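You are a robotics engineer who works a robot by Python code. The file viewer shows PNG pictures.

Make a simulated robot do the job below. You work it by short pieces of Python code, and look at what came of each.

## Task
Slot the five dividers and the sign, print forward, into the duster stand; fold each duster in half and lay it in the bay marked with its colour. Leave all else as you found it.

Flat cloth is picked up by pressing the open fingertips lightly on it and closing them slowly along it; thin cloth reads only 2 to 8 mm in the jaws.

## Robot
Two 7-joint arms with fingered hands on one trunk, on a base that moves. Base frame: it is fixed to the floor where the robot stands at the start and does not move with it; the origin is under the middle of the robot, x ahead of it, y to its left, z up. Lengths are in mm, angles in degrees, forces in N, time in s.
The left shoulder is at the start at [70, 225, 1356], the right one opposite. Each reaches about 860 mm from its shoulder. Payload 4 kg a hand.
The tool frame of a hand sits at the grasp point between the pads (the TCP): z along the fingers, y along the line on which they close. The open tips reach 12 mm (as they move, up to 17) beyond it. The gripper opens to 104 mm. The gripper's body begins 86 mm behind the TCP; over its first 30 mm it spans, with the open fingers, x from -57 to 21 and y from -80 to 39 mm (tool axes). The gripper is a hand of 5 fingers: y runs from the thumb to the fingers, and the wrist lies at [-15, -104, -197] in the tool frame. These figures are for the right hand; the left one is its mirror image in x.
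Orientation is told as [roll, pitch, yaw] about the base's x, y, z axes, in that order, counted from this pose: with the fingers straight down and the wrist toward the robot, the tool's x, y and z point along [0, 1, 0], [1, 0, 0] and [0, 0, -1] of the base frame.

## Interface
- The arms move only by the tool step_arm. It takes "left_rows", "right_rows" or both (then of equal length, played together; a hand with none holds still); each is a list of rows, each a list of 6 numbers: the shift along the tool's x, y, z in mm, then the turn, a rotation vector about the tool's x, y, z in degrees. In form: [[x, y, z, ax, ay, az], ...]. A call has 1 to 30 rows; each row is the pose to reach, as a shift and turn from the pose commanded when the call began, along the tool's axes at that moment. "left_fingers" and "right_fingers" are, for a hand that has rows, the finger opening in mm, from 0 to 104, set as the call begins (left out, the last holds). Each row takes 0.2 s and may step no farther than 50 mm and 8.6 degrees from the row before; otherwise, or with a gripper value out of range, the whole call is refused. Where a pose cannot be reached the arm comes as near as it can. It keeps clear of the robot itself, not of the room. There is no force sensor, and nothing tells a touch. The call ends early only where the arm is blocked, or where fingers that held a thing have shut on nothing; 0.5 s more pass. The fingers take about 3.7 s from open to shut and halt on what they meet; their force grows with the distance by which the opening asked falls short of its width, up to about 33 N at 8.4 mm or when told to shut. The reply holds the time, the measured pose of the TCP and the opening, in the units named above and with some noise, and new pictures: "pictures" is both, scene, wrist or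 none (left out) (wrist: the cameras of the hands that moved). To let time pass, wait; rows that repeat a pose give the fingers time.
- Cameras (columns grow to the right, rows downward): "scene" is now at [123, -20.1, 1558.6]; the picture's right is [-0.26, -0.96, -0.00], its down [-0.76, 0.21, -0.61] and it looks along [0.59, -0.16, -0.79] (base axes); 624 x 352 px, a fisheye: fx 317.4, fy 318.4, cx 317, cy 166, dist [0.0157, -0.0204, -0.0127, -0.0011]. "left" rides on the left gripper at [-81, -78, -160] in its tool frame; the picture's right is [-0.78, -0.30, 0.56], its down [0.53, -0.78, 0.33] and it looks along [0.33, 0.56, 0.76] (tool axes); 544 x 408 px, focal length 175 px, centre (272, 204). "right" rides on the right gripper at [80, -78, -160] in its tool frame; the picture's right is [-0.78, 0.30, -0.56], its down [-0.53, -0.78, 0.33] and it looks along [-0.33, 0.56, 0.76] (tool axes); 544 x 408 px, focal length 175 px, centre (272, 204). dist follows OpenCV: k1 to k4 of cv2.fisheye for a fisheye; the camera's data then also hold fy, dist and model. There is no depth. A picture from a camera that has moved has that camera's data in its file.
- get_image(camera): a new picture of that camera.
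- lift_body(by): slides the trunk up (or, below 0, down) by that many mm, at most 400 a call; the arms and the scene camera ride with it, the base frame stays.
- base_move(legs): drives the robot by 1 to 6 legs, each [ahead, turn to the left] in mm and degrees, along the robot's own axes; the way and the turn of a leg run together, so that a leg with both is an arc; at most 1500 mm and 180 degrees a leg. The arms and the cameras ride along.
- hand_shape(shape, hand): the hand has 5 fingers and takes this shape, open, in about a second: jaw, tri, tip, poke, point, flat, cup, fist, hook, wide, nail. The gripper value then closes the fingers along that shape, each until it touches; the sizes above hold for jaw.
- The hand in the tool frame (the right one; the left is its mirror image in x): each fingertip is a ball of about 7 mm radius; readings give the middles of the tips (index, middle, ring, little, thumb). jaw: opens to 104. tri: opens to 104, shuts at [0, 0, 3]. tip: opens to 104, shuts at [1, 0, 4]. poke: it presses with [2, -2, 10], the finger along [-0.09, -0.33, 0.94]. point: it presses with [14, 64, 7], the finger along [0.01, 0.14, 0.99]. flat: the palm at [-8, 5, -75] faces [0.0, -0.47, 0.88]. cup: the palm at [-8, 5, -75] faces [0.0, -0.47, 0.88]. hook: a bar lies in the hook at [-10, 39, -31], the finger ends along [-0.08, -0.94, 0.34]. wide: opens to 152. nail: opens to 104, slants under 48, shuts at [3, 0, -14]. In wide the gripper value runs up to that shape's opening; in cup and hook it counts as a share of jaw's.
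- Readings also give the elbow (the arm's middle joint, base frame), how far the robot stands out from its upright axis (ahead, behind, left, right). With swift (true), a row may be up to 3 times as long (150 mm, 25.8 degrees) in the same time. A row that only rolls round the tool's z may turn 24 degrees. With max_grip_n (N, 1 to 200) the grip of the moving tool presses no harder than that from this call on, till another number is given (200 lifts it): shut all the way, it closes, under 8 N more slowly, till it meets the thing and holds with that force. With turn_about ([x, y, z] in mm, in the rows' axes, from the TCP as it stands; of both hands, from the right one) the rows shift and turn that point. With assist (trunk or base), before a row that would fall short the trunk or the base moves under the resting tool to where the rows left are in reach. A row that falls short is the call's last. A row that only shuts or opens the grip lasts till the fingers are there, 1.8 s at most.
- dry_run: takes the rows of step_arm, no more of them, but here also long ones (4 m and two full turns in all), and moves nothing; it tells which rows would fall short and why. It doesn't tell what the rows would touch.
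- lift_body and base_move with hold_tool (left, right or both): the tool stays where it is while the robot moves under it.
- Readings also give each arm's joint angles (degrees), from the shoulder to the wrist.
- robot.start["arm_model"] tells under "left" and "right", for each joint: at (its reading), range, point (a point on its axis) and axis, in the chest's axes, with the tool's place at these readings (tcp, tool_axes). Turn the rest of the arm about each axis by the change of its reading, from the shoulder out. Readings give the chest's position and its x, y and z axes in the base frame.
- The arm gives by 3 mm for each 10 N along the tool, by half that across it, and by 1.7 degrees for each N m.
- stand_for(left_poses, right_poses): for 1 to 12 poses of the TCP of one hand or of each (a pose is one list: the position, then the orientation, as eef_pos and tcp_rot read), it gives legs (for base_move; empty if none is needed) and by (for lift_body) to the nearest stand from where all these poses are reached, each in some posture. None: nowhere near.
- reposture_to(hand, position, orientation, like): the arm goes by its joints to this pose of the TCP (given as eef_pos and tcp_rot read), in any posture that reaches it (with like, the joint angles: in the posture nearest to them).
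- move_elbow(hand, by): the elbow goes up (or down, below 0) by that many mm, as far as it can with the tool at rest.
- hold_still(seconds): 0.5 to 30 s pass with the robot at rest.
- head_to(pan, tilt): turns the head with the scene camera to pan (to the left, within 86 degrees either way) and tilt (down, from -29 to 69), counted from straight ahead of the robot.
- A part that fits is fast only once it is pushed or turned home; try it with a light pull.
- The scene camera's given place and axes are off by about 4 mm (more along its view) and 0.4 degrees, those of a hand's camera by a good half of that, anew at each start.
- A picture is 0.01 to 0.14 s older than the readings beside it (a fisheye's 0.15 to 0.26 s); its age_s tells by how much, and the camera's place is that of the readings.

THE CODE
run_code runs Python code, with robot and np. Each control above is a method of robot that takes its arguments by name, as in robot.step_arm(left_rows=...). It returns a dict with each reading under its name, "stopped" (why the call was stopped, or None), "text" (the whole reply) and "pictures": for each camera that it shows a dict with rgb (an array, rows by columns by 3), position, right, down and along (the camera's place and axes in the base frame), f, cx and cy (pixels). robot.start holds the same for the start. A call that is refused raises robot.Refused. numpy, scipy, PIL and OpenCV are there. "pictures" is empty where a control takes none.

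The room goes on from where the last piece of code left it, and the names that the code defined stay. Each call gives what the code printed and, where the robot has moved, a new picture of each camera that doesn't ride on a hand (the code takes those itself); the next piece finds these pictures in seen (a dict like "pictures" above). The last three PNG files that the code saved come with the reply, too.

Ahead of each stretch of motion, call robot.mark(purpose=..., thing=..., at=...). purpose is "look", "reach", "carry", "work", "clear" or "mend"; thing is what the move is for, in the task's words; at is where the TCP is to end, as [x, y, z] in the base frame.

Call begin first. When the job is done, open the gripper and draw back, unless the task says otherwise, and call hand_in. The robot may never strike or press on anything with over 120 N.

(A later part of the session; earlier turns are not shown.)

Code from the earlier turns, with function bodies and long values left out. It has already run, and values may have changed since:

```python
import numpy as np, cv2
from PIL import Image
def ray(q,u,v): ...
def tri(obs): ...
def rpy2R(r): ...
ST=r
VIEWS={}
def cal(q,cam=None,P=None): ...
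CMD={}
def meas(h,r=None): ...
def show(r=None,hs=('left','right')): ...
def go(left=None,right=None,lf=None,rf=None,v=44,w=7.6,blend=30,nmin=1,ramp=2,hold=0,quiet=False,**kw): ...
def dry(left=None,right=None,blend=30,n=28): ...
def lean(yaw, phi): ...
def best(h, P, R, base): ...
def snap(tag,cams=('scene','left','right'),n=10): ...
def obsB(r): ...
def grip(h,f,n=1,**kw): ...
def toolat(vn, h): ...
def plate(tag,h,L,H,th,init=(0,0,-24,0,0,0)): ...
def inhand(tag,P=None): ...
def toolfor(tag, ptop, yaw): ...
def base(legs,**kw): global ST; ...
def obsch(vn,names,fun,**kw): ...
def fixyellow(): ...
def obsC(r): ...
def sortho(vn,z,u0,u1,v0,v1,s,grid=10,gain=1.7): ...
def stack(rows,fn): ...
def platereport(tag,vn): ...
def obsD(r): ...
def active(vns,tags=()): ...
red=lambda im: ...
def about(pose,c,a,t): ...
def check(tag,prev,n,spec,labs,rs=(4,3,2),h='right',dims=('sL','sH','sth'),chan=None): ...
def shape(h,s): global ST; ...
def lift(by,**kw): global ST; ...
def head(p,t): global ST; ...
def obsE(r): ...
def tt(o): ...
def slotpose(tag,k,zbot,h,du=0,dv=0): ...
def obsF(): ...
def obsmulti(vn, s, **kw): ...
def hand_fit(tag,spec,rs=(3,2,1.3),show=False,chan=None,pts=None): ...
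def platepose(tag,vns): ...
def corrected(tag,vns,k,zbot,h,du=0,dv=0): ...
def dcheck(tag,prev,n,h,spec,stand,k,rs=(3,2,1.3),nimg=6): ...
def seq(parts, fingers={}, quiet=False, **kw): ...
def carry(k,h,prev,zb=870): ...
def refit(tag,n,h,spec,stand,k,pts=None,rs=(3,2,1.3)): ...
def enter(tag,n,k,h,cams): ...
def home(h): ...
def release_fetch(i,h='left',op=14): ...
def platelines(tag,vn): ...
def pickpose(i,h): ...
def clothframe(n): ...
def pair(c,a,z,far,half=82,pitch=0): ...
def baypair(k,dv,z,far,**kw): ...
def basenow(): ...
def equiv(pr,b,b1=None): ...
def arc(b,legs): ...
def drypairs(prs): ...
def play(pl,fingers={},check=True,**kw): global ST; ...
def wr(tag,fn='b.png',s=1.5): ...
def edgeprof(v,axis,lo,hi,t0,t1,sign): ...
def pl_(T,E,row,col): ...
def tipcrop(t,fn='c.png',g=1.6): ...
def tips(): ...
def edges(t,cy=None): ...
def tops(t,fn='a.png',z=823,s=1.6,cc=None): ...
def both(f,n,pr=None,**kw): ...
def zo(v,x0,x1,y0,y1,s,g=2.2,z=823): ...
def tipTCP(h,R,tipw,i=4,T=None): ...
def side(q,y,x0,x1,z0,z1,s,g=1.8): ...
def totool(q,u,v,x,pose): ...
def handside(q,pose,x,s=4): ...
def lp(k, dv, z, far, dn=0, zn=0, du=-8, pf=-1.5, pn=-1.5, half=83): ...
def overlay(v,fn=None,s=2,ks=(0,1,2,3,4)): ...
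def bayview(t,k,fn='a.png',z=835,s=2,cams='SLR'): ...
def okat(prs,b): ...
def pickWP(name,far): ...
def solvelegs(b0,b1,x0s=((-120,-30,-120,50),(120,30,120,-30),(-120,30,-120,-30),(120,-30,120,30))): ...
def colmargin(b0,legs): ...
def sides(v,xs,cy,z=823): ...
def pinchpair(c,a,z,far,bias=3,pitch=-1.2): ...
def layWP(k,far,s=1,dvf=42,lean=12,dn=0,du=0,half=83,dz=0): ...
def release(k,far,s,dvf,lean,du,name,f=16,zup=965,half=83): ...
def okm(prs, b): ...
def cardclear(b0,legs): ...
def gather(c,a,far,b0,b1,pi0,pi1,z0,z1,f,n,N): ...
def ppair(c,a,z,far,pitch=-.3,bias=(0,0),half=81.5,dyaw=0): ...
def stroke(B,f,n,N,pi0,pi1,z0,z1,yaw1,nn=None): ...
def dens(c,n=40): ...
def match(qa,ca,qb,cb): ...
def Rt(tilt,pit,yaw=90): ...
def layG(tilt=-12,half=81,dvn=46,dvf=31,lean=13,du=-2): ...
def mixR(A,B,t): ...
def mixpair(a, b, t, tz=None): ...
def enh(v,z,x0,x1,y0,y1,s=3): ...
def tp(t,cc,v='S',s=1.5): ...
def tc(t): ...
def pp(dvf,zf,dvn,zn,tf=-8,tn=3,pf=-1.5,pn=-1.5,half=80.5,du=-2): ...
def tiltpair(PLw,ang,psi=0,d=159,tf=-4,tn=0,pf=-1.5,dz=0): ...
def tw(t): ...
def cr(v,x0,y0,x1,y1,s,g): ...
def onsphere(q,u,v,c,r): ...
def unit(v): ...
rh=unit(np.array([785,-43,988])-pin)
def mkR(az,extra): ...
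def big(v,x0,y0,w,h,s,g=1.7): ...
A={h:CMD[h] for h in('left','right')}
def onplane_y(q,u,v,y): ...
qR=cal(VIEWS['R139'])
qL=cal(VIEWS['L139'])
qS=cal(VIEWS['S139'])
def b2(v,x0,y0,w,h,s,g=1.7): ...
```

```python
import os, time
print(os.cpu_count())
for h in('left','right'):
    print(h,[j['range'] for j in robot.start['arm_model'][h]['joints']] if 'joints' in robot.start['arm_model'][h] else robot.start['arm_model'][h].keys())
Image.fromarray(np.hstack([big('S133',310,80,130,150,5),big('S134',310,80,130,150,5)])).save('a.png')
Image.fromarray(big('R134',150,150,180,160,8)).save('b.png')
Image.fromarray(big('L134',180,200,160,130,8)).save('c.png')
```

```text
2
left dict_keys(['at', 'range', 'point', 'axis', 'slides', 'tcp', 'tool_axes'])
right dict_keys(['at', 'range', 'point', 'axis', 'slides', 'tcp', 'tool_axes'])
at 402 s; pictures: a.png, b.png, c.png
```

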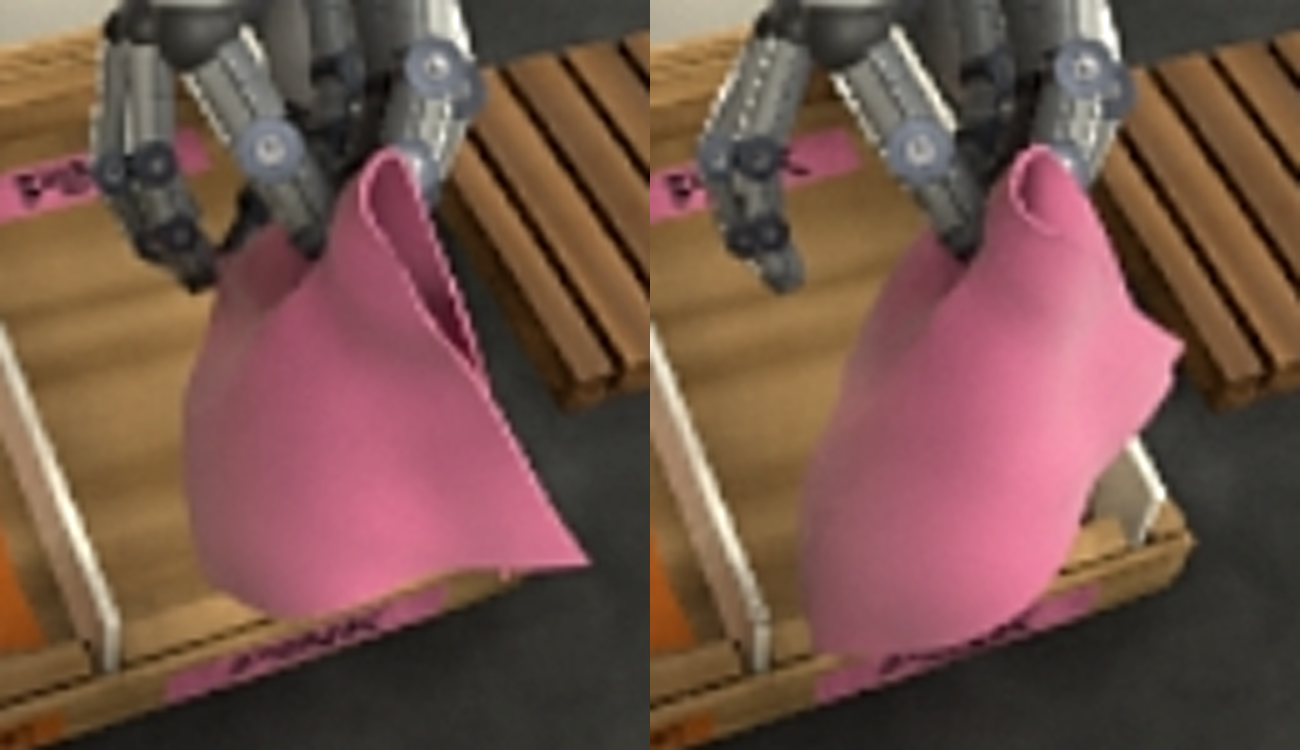

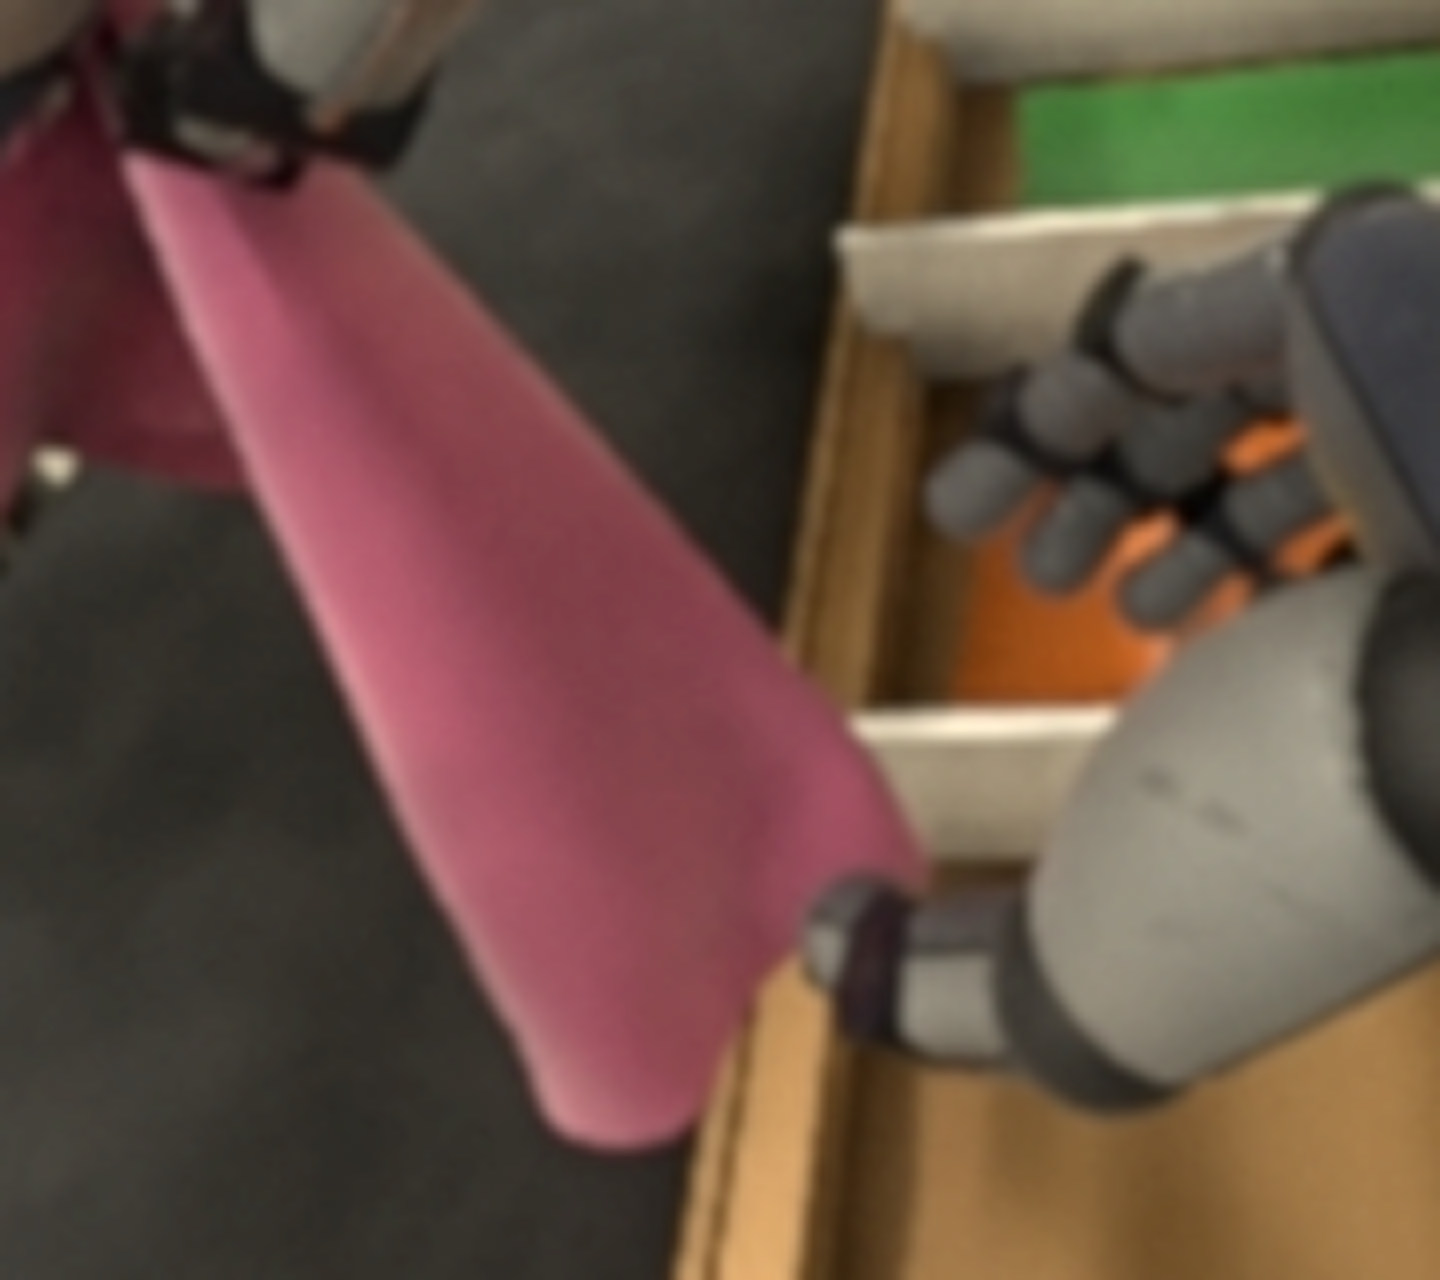

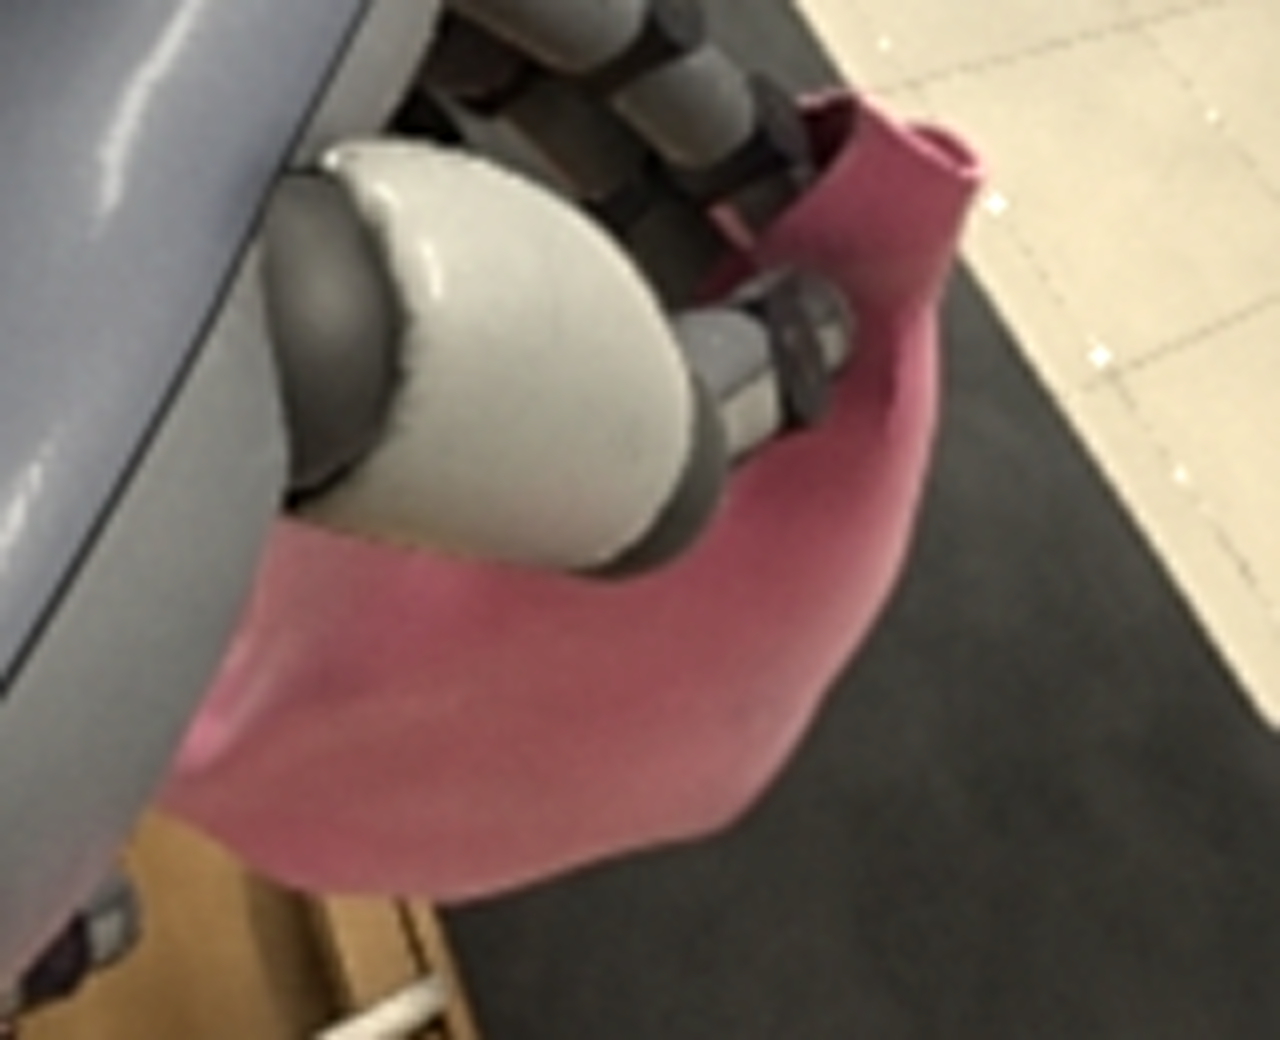

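```python
print(robot.start['arm_model']['left']['range'],robot.start['arm_model']['right']['range'])
qR=cal(VIEWS['R134']);qL=cal(VIEWS['L134']);qS=cal(VIEWS['S134'])
PL=np.array(VIEWS['L134']['st']['left_eef_pos']);RL=rpy2R(VIEWS['L134']['st']['left_tcp_rot'])
bump,res=tri([(qR,256.3,243.8),(qL,204.4,293.1)]);print('bump',bump,res,np.linalg.norm(bump-PL))
print('left far corner',tri([(qL,180+735/8,200+825/8),(qS,310+(815-650)/5,80+652/5)]))
apex=PL+RL@[15,0,-10]
print('apex',apex)
e1=unit(np.array([1,0,0])-rh*rh[0]);e2=np.cross(e1,rh);e2*=np.sign(e2[1]);print(e1,e2)
def cs(P,L=150):
    d=P-apex;k=L/(d@rh);return np.array([d@e1*k,d@e2*k]).round(0),round(d@rh)
print('bump',cs(bump))
for nm,(u,v) in dict(lobeL=(540,1100),lobeB=(620,1150),lobeR=(700,1105),mid=(745,1010),mid2=(800,955),cre=(930,880)).items():
    print(nm,[(None if onsphere(qR,150+u/8,150+v/8,apex,r) is None else (onsphere(qR,150+u/8,150+v/8,apex,r).tolist(),cs(onsphere(qR,150+u/8,150+v/8,apex,r))[0].tolist())) for r in(198,205,212)])
for nm,(u,v) in dict(a=(155,805),b=(260,880),c=(430,902),d=(600,860),e=(735,825)).items():
    print(nm,[(None if onsphere(qL,180+u/8,200+v/8,apex,r) is None else (onsphere(qL,180+u/8,200+v/8,apex,r).tolist(),cs(onsphere(qL,180+u/8,200+v/8,apex,r))[0].tolist())) for r in(205,220,235)])
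for t in(135,137,138):
    s_=VIEWS[f'R{t}']['st'];p,R=meas('right',s_);W_=p+np.array(s_['right_fingertips'])@R.T
    print(t,[cs(w) for w in W_[[0,1,4]]])
print('camR',cs(qR['position']),qR['position'])
```

```text
[[-66.0, 170.0], [-23.0, 147.0], [-147.0, 147.0], [2.0, 144.0], [-164.0, 164.0], [-115.0, 115.0], [-172.0, 172.0]] [[-66.0, 170.0], [-23.0, 147.0], [-147.0, 147.0], [2.0, 144.0], [-164.0, 164.0], [-115.0, 115.0], [-172.0, 172.0]]
bump [791.7 -41.8 983.7] [[-0.8, 0.1], [-0.6, 0.5]] 171.85956476146438
left far corner (array([693.9,  15.2, 977.5]), [[-0.2, -1.0], [-0.9, 0.1]])
apex [ 741.31429102  -33.55926378 1135.04873316]
[0.93145398 0.02951337 0.36266024] [-3.46944695e-18  9.96704988e-01 -8.11120596e-02]
bump (array([-8.,  4.]), 159)
lobeL [([736.0, -83.0, 943.0], [-63.0, -28.0]), ([733.0, -81.0, 936.0], [-66.0, -25.0]), ([729.0, -79.0, 928.0], [-69.0, -22.0])]
lobeB [([753.0, -91.0, 946.0], [-48.0, -34.0]), ([750.0, -89.0, 938.0], [-51.0, -31.0]), ([746.0, -87.0, 930.0], [-55.0, -28.0])]
lobeR [([764.0, -84.0, 945.0], [-39.0, -28.0]), ([762.0, -82.0, 937.0], [-42.0, -25.0]), ([759.0, -79.0, 929.0], [-44.0, -21.0])]
mid [([768.0, -68.0, 942.0], [-36.0, -15.0]), ([766.0, -65.0, 934.0], [-39.0, -11.0]), ([763.0, -62.0, 926.0], [-41.0, -8.0])]
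mid2 [([777.0, -58.0, 942.0], [-29.0, -7.0]), ([774.0, -55.0, 934.0], [-32.0, -4.0]), ([772.0, -52.0, 926.0], [-35.0, -1.0])]
cre [([800.0, -47.0, 946.0], [-11.0, 1.0]), ([798.0, -43.0, 938.0], [-14.0, 5.0]), ([796.0, -40.0, 930.0], [-17.0, 7.0])]
a [([797.0, -44.0, 938.0], [-15.0, 4.0]), ([795.0, -48.0, 922.0], [-19.0, 2.0]), ([794.0, -51.0, 907.0], [-22.0, 1.0])]
b [([780.0, -22.0, 934.0], [-27.0, 21.0]), ([779.0, -24.0, 918.0], [-30.0, 19.0]), ([777.0, -26.0, 903.0], [-33.0, 17.0])]
c [([749.0, -2.0, 933.0], [-52.0, 38.0]), ([746.0, -4.0, 917.0], [-55.0, 35.0]), ([742.0, -5.0, 902.0], [-58.0, 33.0])]
d [([711.0, 7.0, 936.0], [-87.0, 50.0]), ([707.0, 6.0, 921.0], [-89.0, 46.0]), ([702.0, 5.0, 907.0], [-91.0, 44.0])]
e [([681.0, 15.0, 945.0], [-123.0, 63.0]), ([675.0, 15.0, 931.0], [-125.0, 60.0]), ([670.0, 14.0, 916.0], [-125.0, 56.0])]
135 [(array([ 2., 27.]), 143), (array([ 4., 22.]), 159), (array([-27., -25.]), 148)]
137 [(array([-18.,   3.]), 142), (array([-14.,   5.]), 158), (array([-23., -16.]), 146)]
138 [(array([-21.,   2.]), 143), (array([-18.,   3.]), 159), (array([-25., -11.]), 148)]
camR (array([ 2183., -2310.]), 8) [ 847.29016685 -147.72715027 1177.67456616]
at 402 s; pictures: none, as the robot has not moved
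```

```python
def csP(a,b,L=150): return apex+rh*L+e1*a+e2*b
LT=tiltpair([725,-30,1142],55,-12,tf=-10,pf=-4)['left']
A2={'left':LT,'right':(csP(-11,-2,146),mkR(68,-7))}
print(A2['right'][0],np.linalg.norm(A2['right'][0]-LT[0]))
Rm=mkR(66,-7);print([np.array([v_@e1,v_@e2,v_@rh]).round(2) for v_ in Rm.T])
A3={'left':LT,'right':(csP(-44,-3,146),Rm)}
print(A3['right'][0],np.linalg.norm(A3['right'][0]-LT[0]))
Bc={h:CMD[h] for h in('left','right')}
prs=[mixpair(Bc,A2,t) for t in np.linspace(0,1,9)[1:]]
print(okat(prs+[A3],basenow()))
for w in(A,A2,A3):
    try: print(colmargin(w))
    except Exception as e: print(e)
```

```text
[784.19173422 -46.90793476 995.67750999] 158.74448255061546
[array([-0.11,  0.05, -0.99]), array([0.41, 0.91, 0.  ]), array([-0.91,  0.4 ,  0.12])]
[753.45375294 -48.87858082 983.79083423] 161.85226907424695
True
colmargin() missing 1 required positional argument: 'legs'
colmargin() missing 1 required positional argument: 'legs'
colmargin() missing 1 required positional argument: 'legs'
at 402 s; pictures: scene
```

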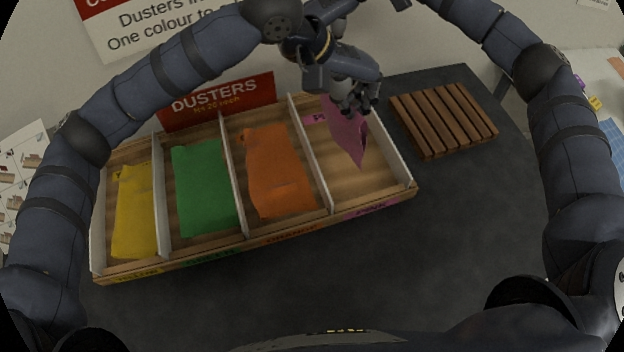

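```python
def camin(w):
    c_=w['right'][0]+w['right'][1]@[80,-78,-160];return (w['left'][1].T@(c_-w['left'][0])).round(0)
print('level',camin(Bc),'133',camin(tiltpair([725,-30,1142],55,-12,tf=-10,pf=-4)),'A',camin(A),'A2',camin(A2),'A3',camin(A3))
robot.mark(purpose='mend',thing='pink duster',at=A2['right'][0].round(0).tolist())
seq([({h:[w[h] for w in prs] for h in A2},dict(v=20,w=5.5,ramp=3,blend=20))])
snap(140);tips()
Image.fromarray(big('R140',40,80,290,230,5)).save('a.png')
Image.fromarray(big('L140',180,200,160,130,8)).save('b.png')
```

```text
level [  64.   86. -147.] 133 [  53.   94. -136.] A [  88.  119. -106.] A2 [  89.  109. -117.] A3 [ 81. 121. -82.]
left [725.3, -30.8, 1142.0] [-54.9, -0.4, -100.4] open 5.6 q [67.8, 3.8, -57.4, 78.1, 119.4, -89.0, 3.2] elb [802.0, 311.0, 1131.0] err [ 0.3 -0.8  0. ]
right [784.5, -47.7, 995.9] [61.5, -3.7, 69.2] open 2.5 q [63.5, 38.5, -76.8, 71.9, 141.1, -91.1, -32.0] elb [626.0, -314.0, 1130.0] err [ 0.3 -0.8  0.2]
t 406.0 chest [388.6, 149.1, 1246.5] stopped None
left open 5.6 tool [[-5.4, 7.9, 4.6], [10.5, 8.0, 1.6], [27.7, 5.2, 0.6], [42.7, 6.8, -12.1], [0.1, -4.9, 0.9]] bottom z [1136.8 1125.5 1112.  1107.1 1134.4]
right open 2.5 tool [[7.3, 9.5, 3.6], [-12.1, 7.5, 3.0], [-27.4, 3.1, -0.2], [-42.3, 5.5, -11.6], [1.0, -2.5, 0.3]] bottom z [994.2 977.3 965.2 957.7 989.5]
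at 407 s; pictures: scene, a.png, b.png
```

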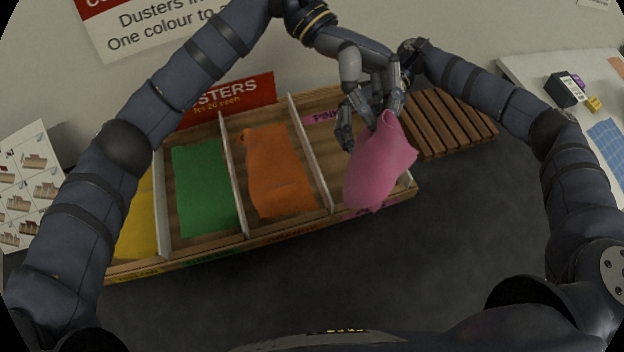

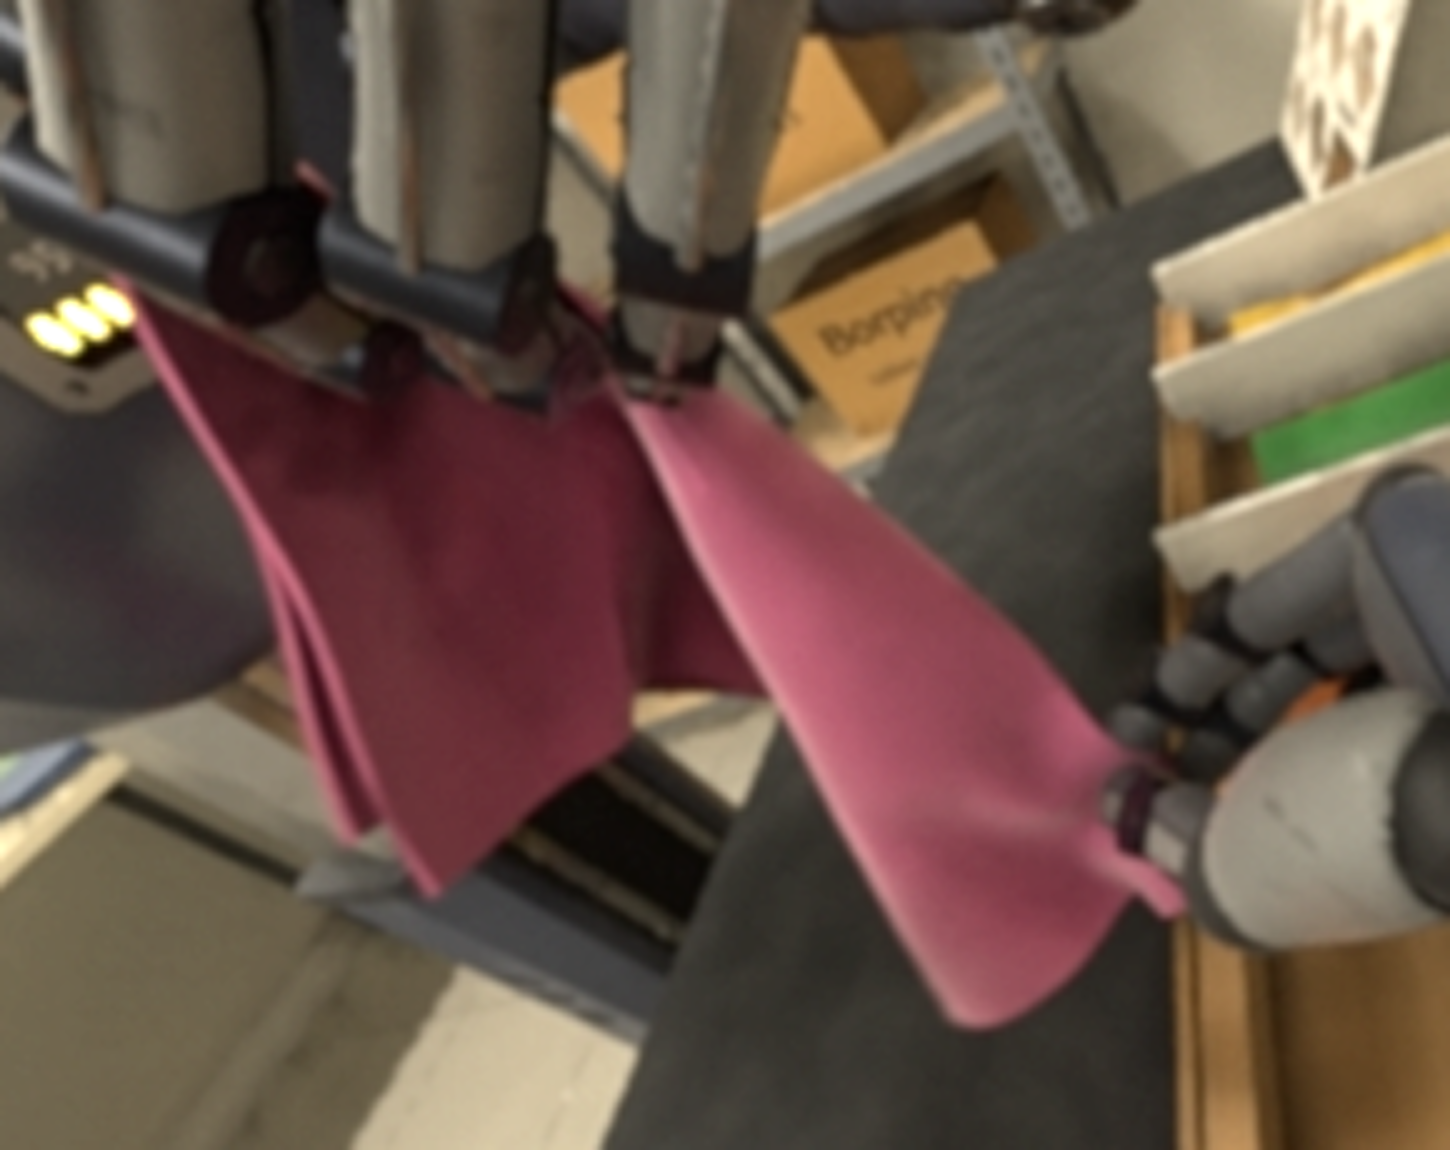

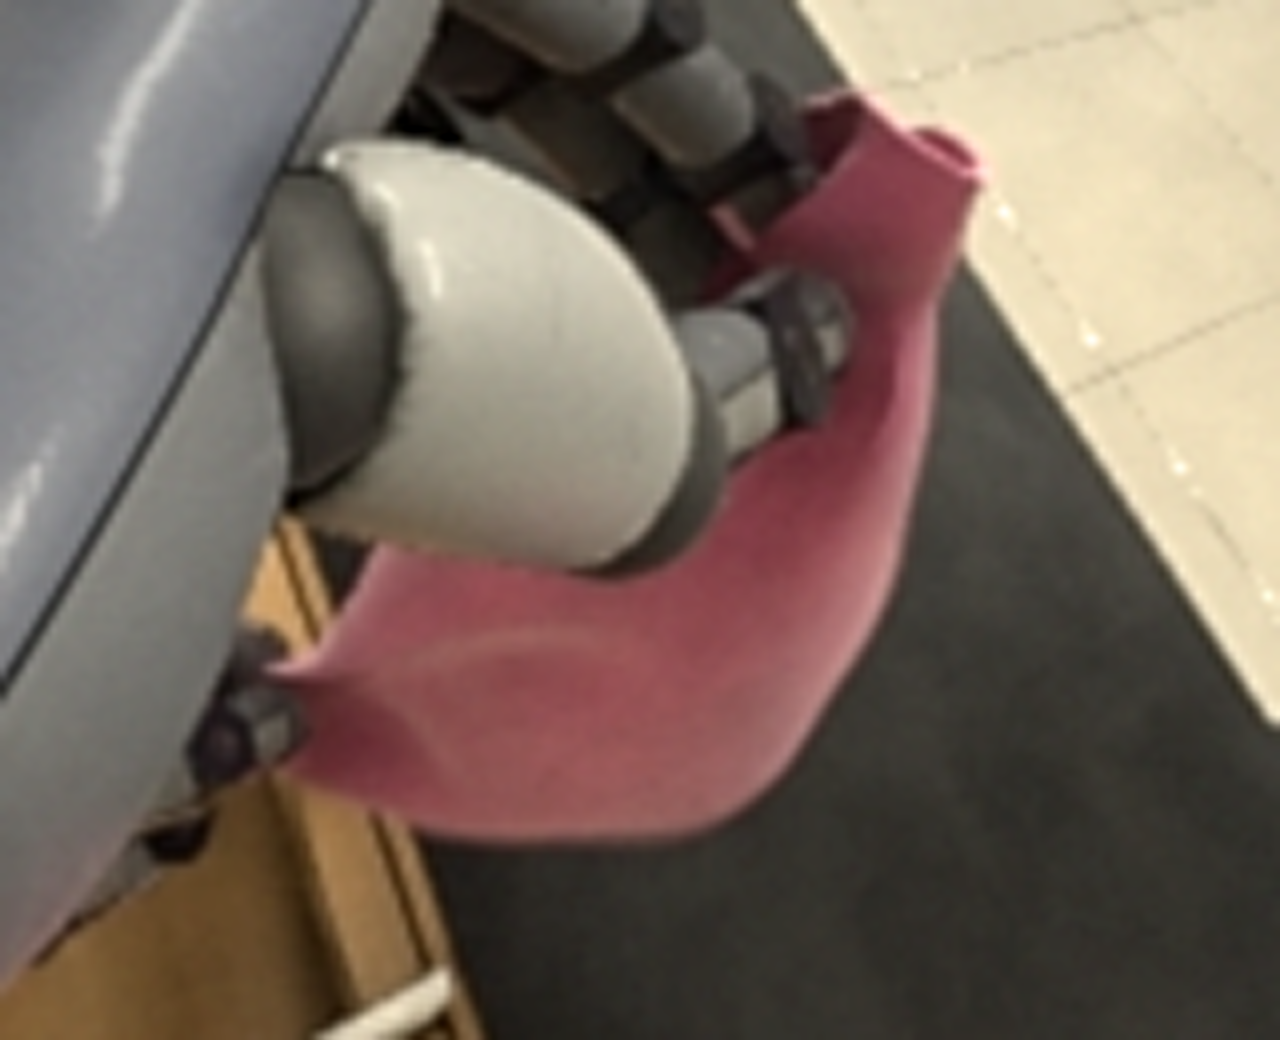

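```python
pn=csP(-2,-5,148)
robot.mark(purpose='mend',thing='pink duster',at=pn.round(0).tolist())
go(right=[(pn,mkR(66,-7))],rf=84,v=1.5,nmin=8,ramp=1,hold=5,max_grip_n=15)
snap(141);tips()
Image.fromarray(big('R141',40,80,320,250,5)).save('a.png')
Image.fromarray(big('L141',180,200,160,130,8)).save('b.png')
Image.fromarray(big('S141',310,80,130,150,7)).save('c.png')
```

```text
right [793.2, -50.7, 997.4] [61.6, -4.2, 67.7] open 83.8 q [63.4, 38.2, -76.1, 70.1, 141.4, -91.2, -32.3] elb [627.0, -312.0, 1129.0] err [-0.1 -0.9  0.1]
t 409.4 chest [388.6, 149.1, 1246.4] stopped None
left open 5.6 tool [[-5.4, 7.9, 4.6], [10.5, 8.0, 1.6], [27.7, 5.2, 0.6], [42.7, 6.8, -12.1], [0.1, -4.9, 0.9]] bottom z [1136.8 1125.5 1112.  1107.1 1134.4]
right open 83.8 tool [[5.6, 48.4, 3.7], [-11.3, 49.5, 3.8], [-26.8, 50.2, -0.3], [-43.6, 49.5, -15.0], [-0.5, -50.2, 2.8]] bottom z [997.1 982.3 970.7 962.9 985. ]
at 410 s; pictures: scene, a.png, b.png, c.png
```

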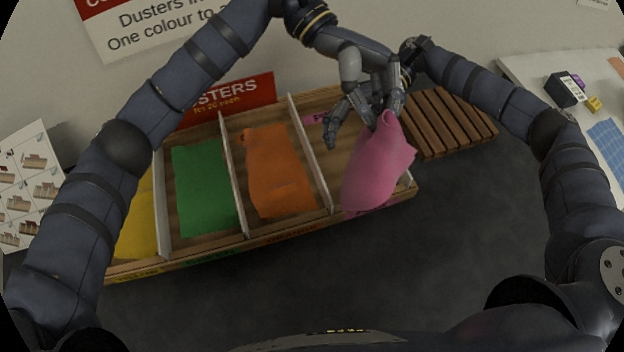

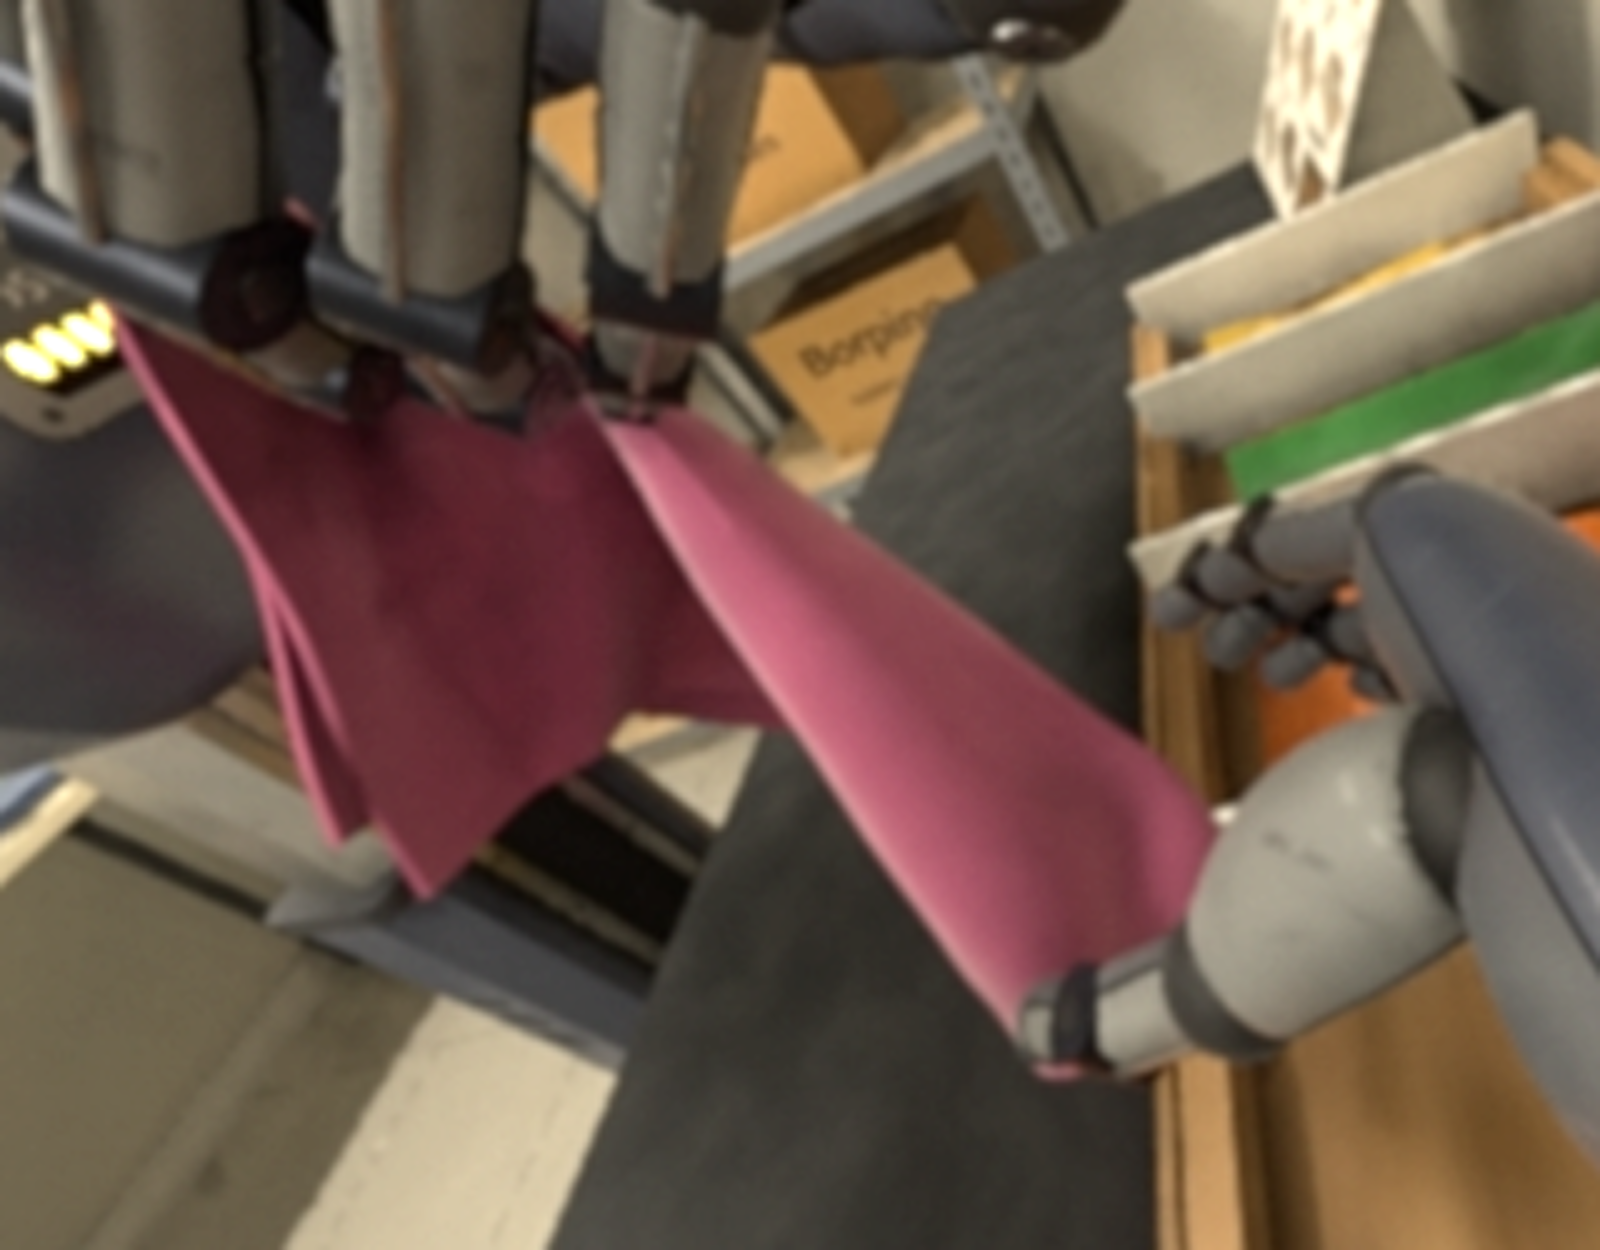

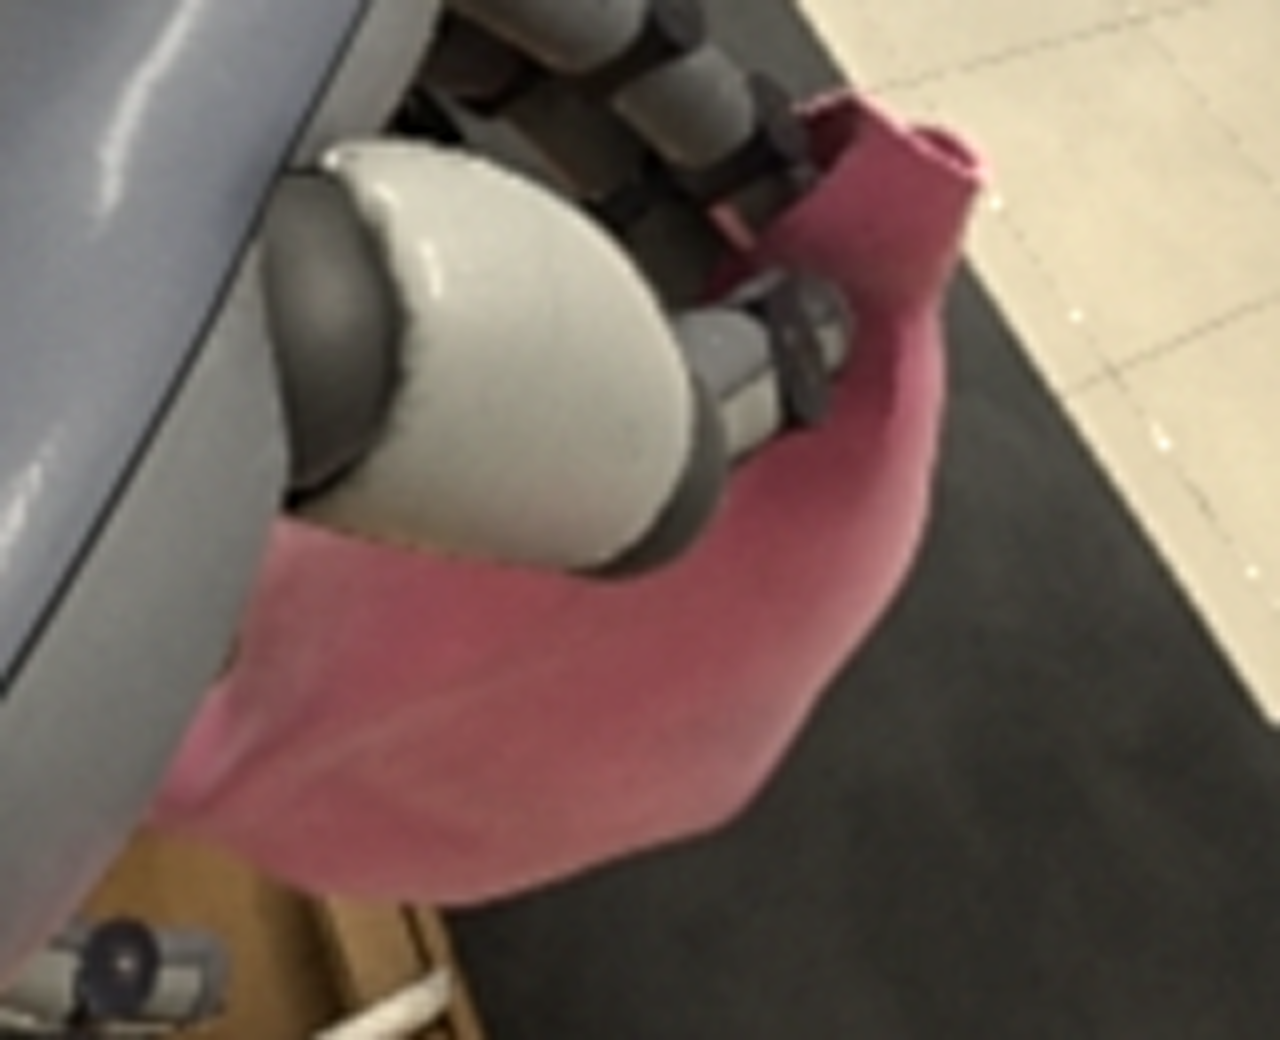

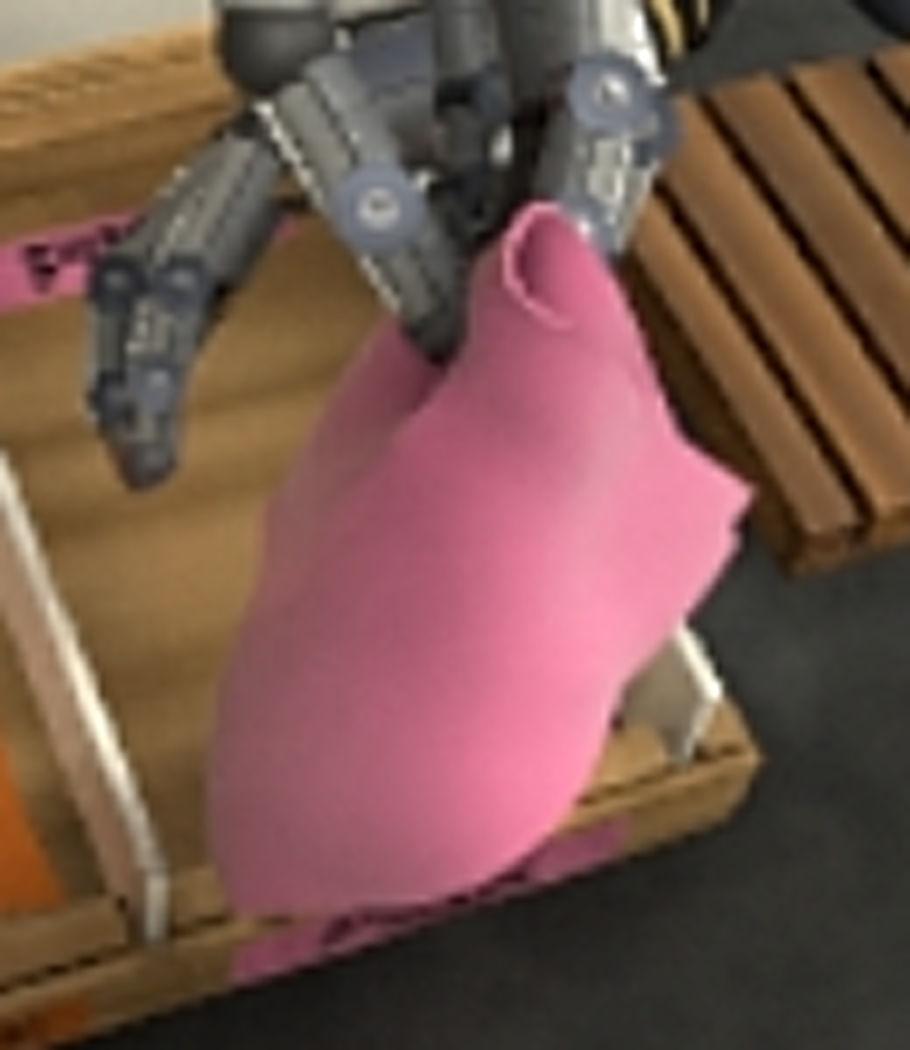

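```python
def cutline(q,p1,p2,L=148):
    n=np.cross(ray(q,*p1),ray(q,*p2));n=unit(n);O=apex+rh*L
    return n@e1,n@e2,n@(q['position']-O)   # a*x+b*y=c
R34=cal(VIEWS['R134']);R41=cal(VIEWS['R141']);L41=cal(VIEWS['L141']);S41=cal(VIEWS['S141'])
c34=lambda u,v:(150+u/8,150+v/8);c41=lambda u,v:(40+u/5,80+v/5);l41=lambda u,v:(180+u/8,200+v/8);s41=lambda u,v:(310+u/7,80+v/7)
lines={'lobe34':cutline(R34,c34(245,490),c34(440,910)),'lobe41':cutline(R41,c41(780,725),c41(1015,1030)),
'cre34':cutline(R34,c34(600,445),c34(855,735)),'cre41':cutline(R41,c41(950,600),c41(1150,748))}
for k,v_ in lines.items(): print(k,np.round(np.array(v_)/np.hypot(v_[0],v_[1]),2))
print(R34['position'],R41['position'])
print('lobe bottom',tri([(R34,227.5,293.8),(R41,*c41(1062,1082))]))
b2_,res=tri([(R41,*c41(1165,770)),(L41,*l41(185,770))]);print('bump',b2_,res,cs(b2_,148))
b2_,res=tri([(R41,*c41(1150,748)),(R34,*c34(855,735))]);print('bump RR',b2_,res,cs(b2_,148))
img=np.full((800,800,3),255,np.uint8)
P2=lambda a,b:(int(600+a*4),int(400-b*4))
for a in range(-140,50,10): cv2.line(img,P2(a,-100),P2(a,100),(225,225,225) if a else (150,150,150),1)
for b in range(-100,100,10): cv2.line(img,P2(-150,b),P2(50,b),(225,225,225) if b else (150,150,150),1)
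for (k,(a,b,c)),col in zip(lines.items(),[(255,0,0),(255,120,0),(0,0,255),(0,160,255)]):
    n=np.hypot(a,b);p0=np.array([a,b])*c/n/n;d=np.array([-b,a])/n
    cv2.line(img,P2(*(p0-200*d)),P2(*(p0+200*d)),col,1)
# outline rays of L and S cut with the pinch plane
def cutray(q,u,v,L=148):
    d=ray(q,u,v);O=apex+rh*L;t=((O-q['position'])@rh)/(d@rh);P=q['position']+t*d-O;return P@e1,P@e2
for u,v in[(240,650),(215,700),(150,810),(230,855),(300,892),(450,905),(600,860),(735,820),(830,680),(900,590)]: cv2.circle(img,P2(*cutray(L41,*l41(u,v))),4,(0,150,0),-1)
for u,v in[(300,460),(262,530),(240,640),(208,780),(232,912),(400,903),(570,810),(620,685)]: cv2.circle(img,P2(*cutray(S41,*s41(u,v))),4,(150,0,150),-1)
for a,b in[(-10,4),(-32,-4),(-39,-11),(-42,-25),(-51,-31),(-66,-25),(-27,20),(-52,37),(-88,48)]: cv2.circle(img,P2(a,b),3,(0,0,0),-1)
for w in(CMD['right'],A3['right']):
    for T in ST['right_fingertips'][::4]:
        P=w[0]+w[1]@T-apex;cv2.circle(img,P2(P@e1,P@e2),28,(90,90,90),1)
Image.fromarray(img).save('a.png')
```

```text
lobe34 [-0.72 -0.7  65.42]
lobe41 [-0.72 -0.7  60.97]
cre34 [-0.76 -0.65  0.02]
cre41 [-0.81 -0.58 -1.53]
[ 847.29016685 -147.72715027 1177.67456616] [ 853.85980991 -170.74928046 1139.04814876]
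lobe bottom (array([762.5, -97.8, 971.3]), [[-0.8, 0.5], [0.7, -0.6]])
bump [793.8 -38.5 986.3] [[0.6, -0.3], [0.5, -0.4]] (array([-5.,  7.]), 158)
bump RR [ 801.5  -56.5 1014.7] [[0.2, -0.1], [-0.2, 0.1]] (array([ 13., -14.]), 135)
at 410 s; pictures: a.png
```

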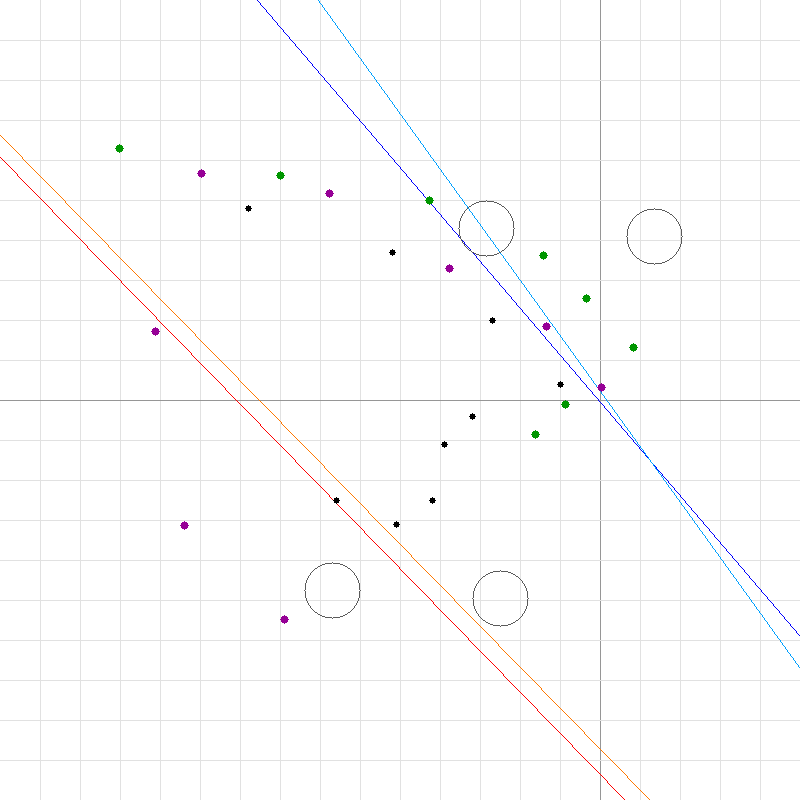

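```python
pn=csP(-43,-3.5,148)
robot.mark(purpose='mend',thing='pink duster',at=pn.round(0).tolist())
go(right=[(pn,mkR(66,-7))],v=7,ramp=2)
go(right=[(pn,mkR(66,-7))],rf=62,nmin=2,ramp=1)
snap(142);tips()
Image.fromarray(big('R142',40,80,320,250,5)).save('a.png')
Image.fromarray(big('L142',180,200,160,130,8)).save('b.png')
Image.fromarray(big('S142',310,80,130,150,7)).save('c.png')
```

```text
right [755.2, -50.3, 982.5] [61.6, -4.2, 67.7] open 83.8 q [59.3, 43.6, -75.6, 79.5, 140.3, -86.9, -32.1] elb [598.0, -332.0, 1122.0] err [ 0.1 -0.8  0.2]
t 412.0 chest [388.6, 149.1, 1246.4] stopped None
right [755.3, -50.2, 982.6] [61.6, -4.2, 67.7] open 62.0 q [59.3, 43.6, -75.6, 79.5, 140.3, -87.0, -32.1] elb [598.0, -332.0, 1122.0] err [ 0.2 -0.7  0.3]
t 413.6 chest [388.6, 149.1, 1246.4] stopped None
left open 5.6 tool [[-5.4, 7.9, 4.6], [10.5, 8.0, 1.6], [27.7, 5.2, 0.6], [42.7, 6.8, -12.1], [0.1, -4.9, 0.9]] bottom z [1136.8 1125.5 1112.  1107.1 1134.4]
right open 62.0 tool [[6.2, 37.5, 3.6], [-11.3, 38.0, 4.3], [-27.0, 38.0, 0.7], [-43.1, 40.7, -12.3], [-0.5, -39.1, 2.9]] bottom z [982.1 966.4 954.4 946.6 970.9]
at 414 s; pictures: scene, a.png, b.png, c.png
```

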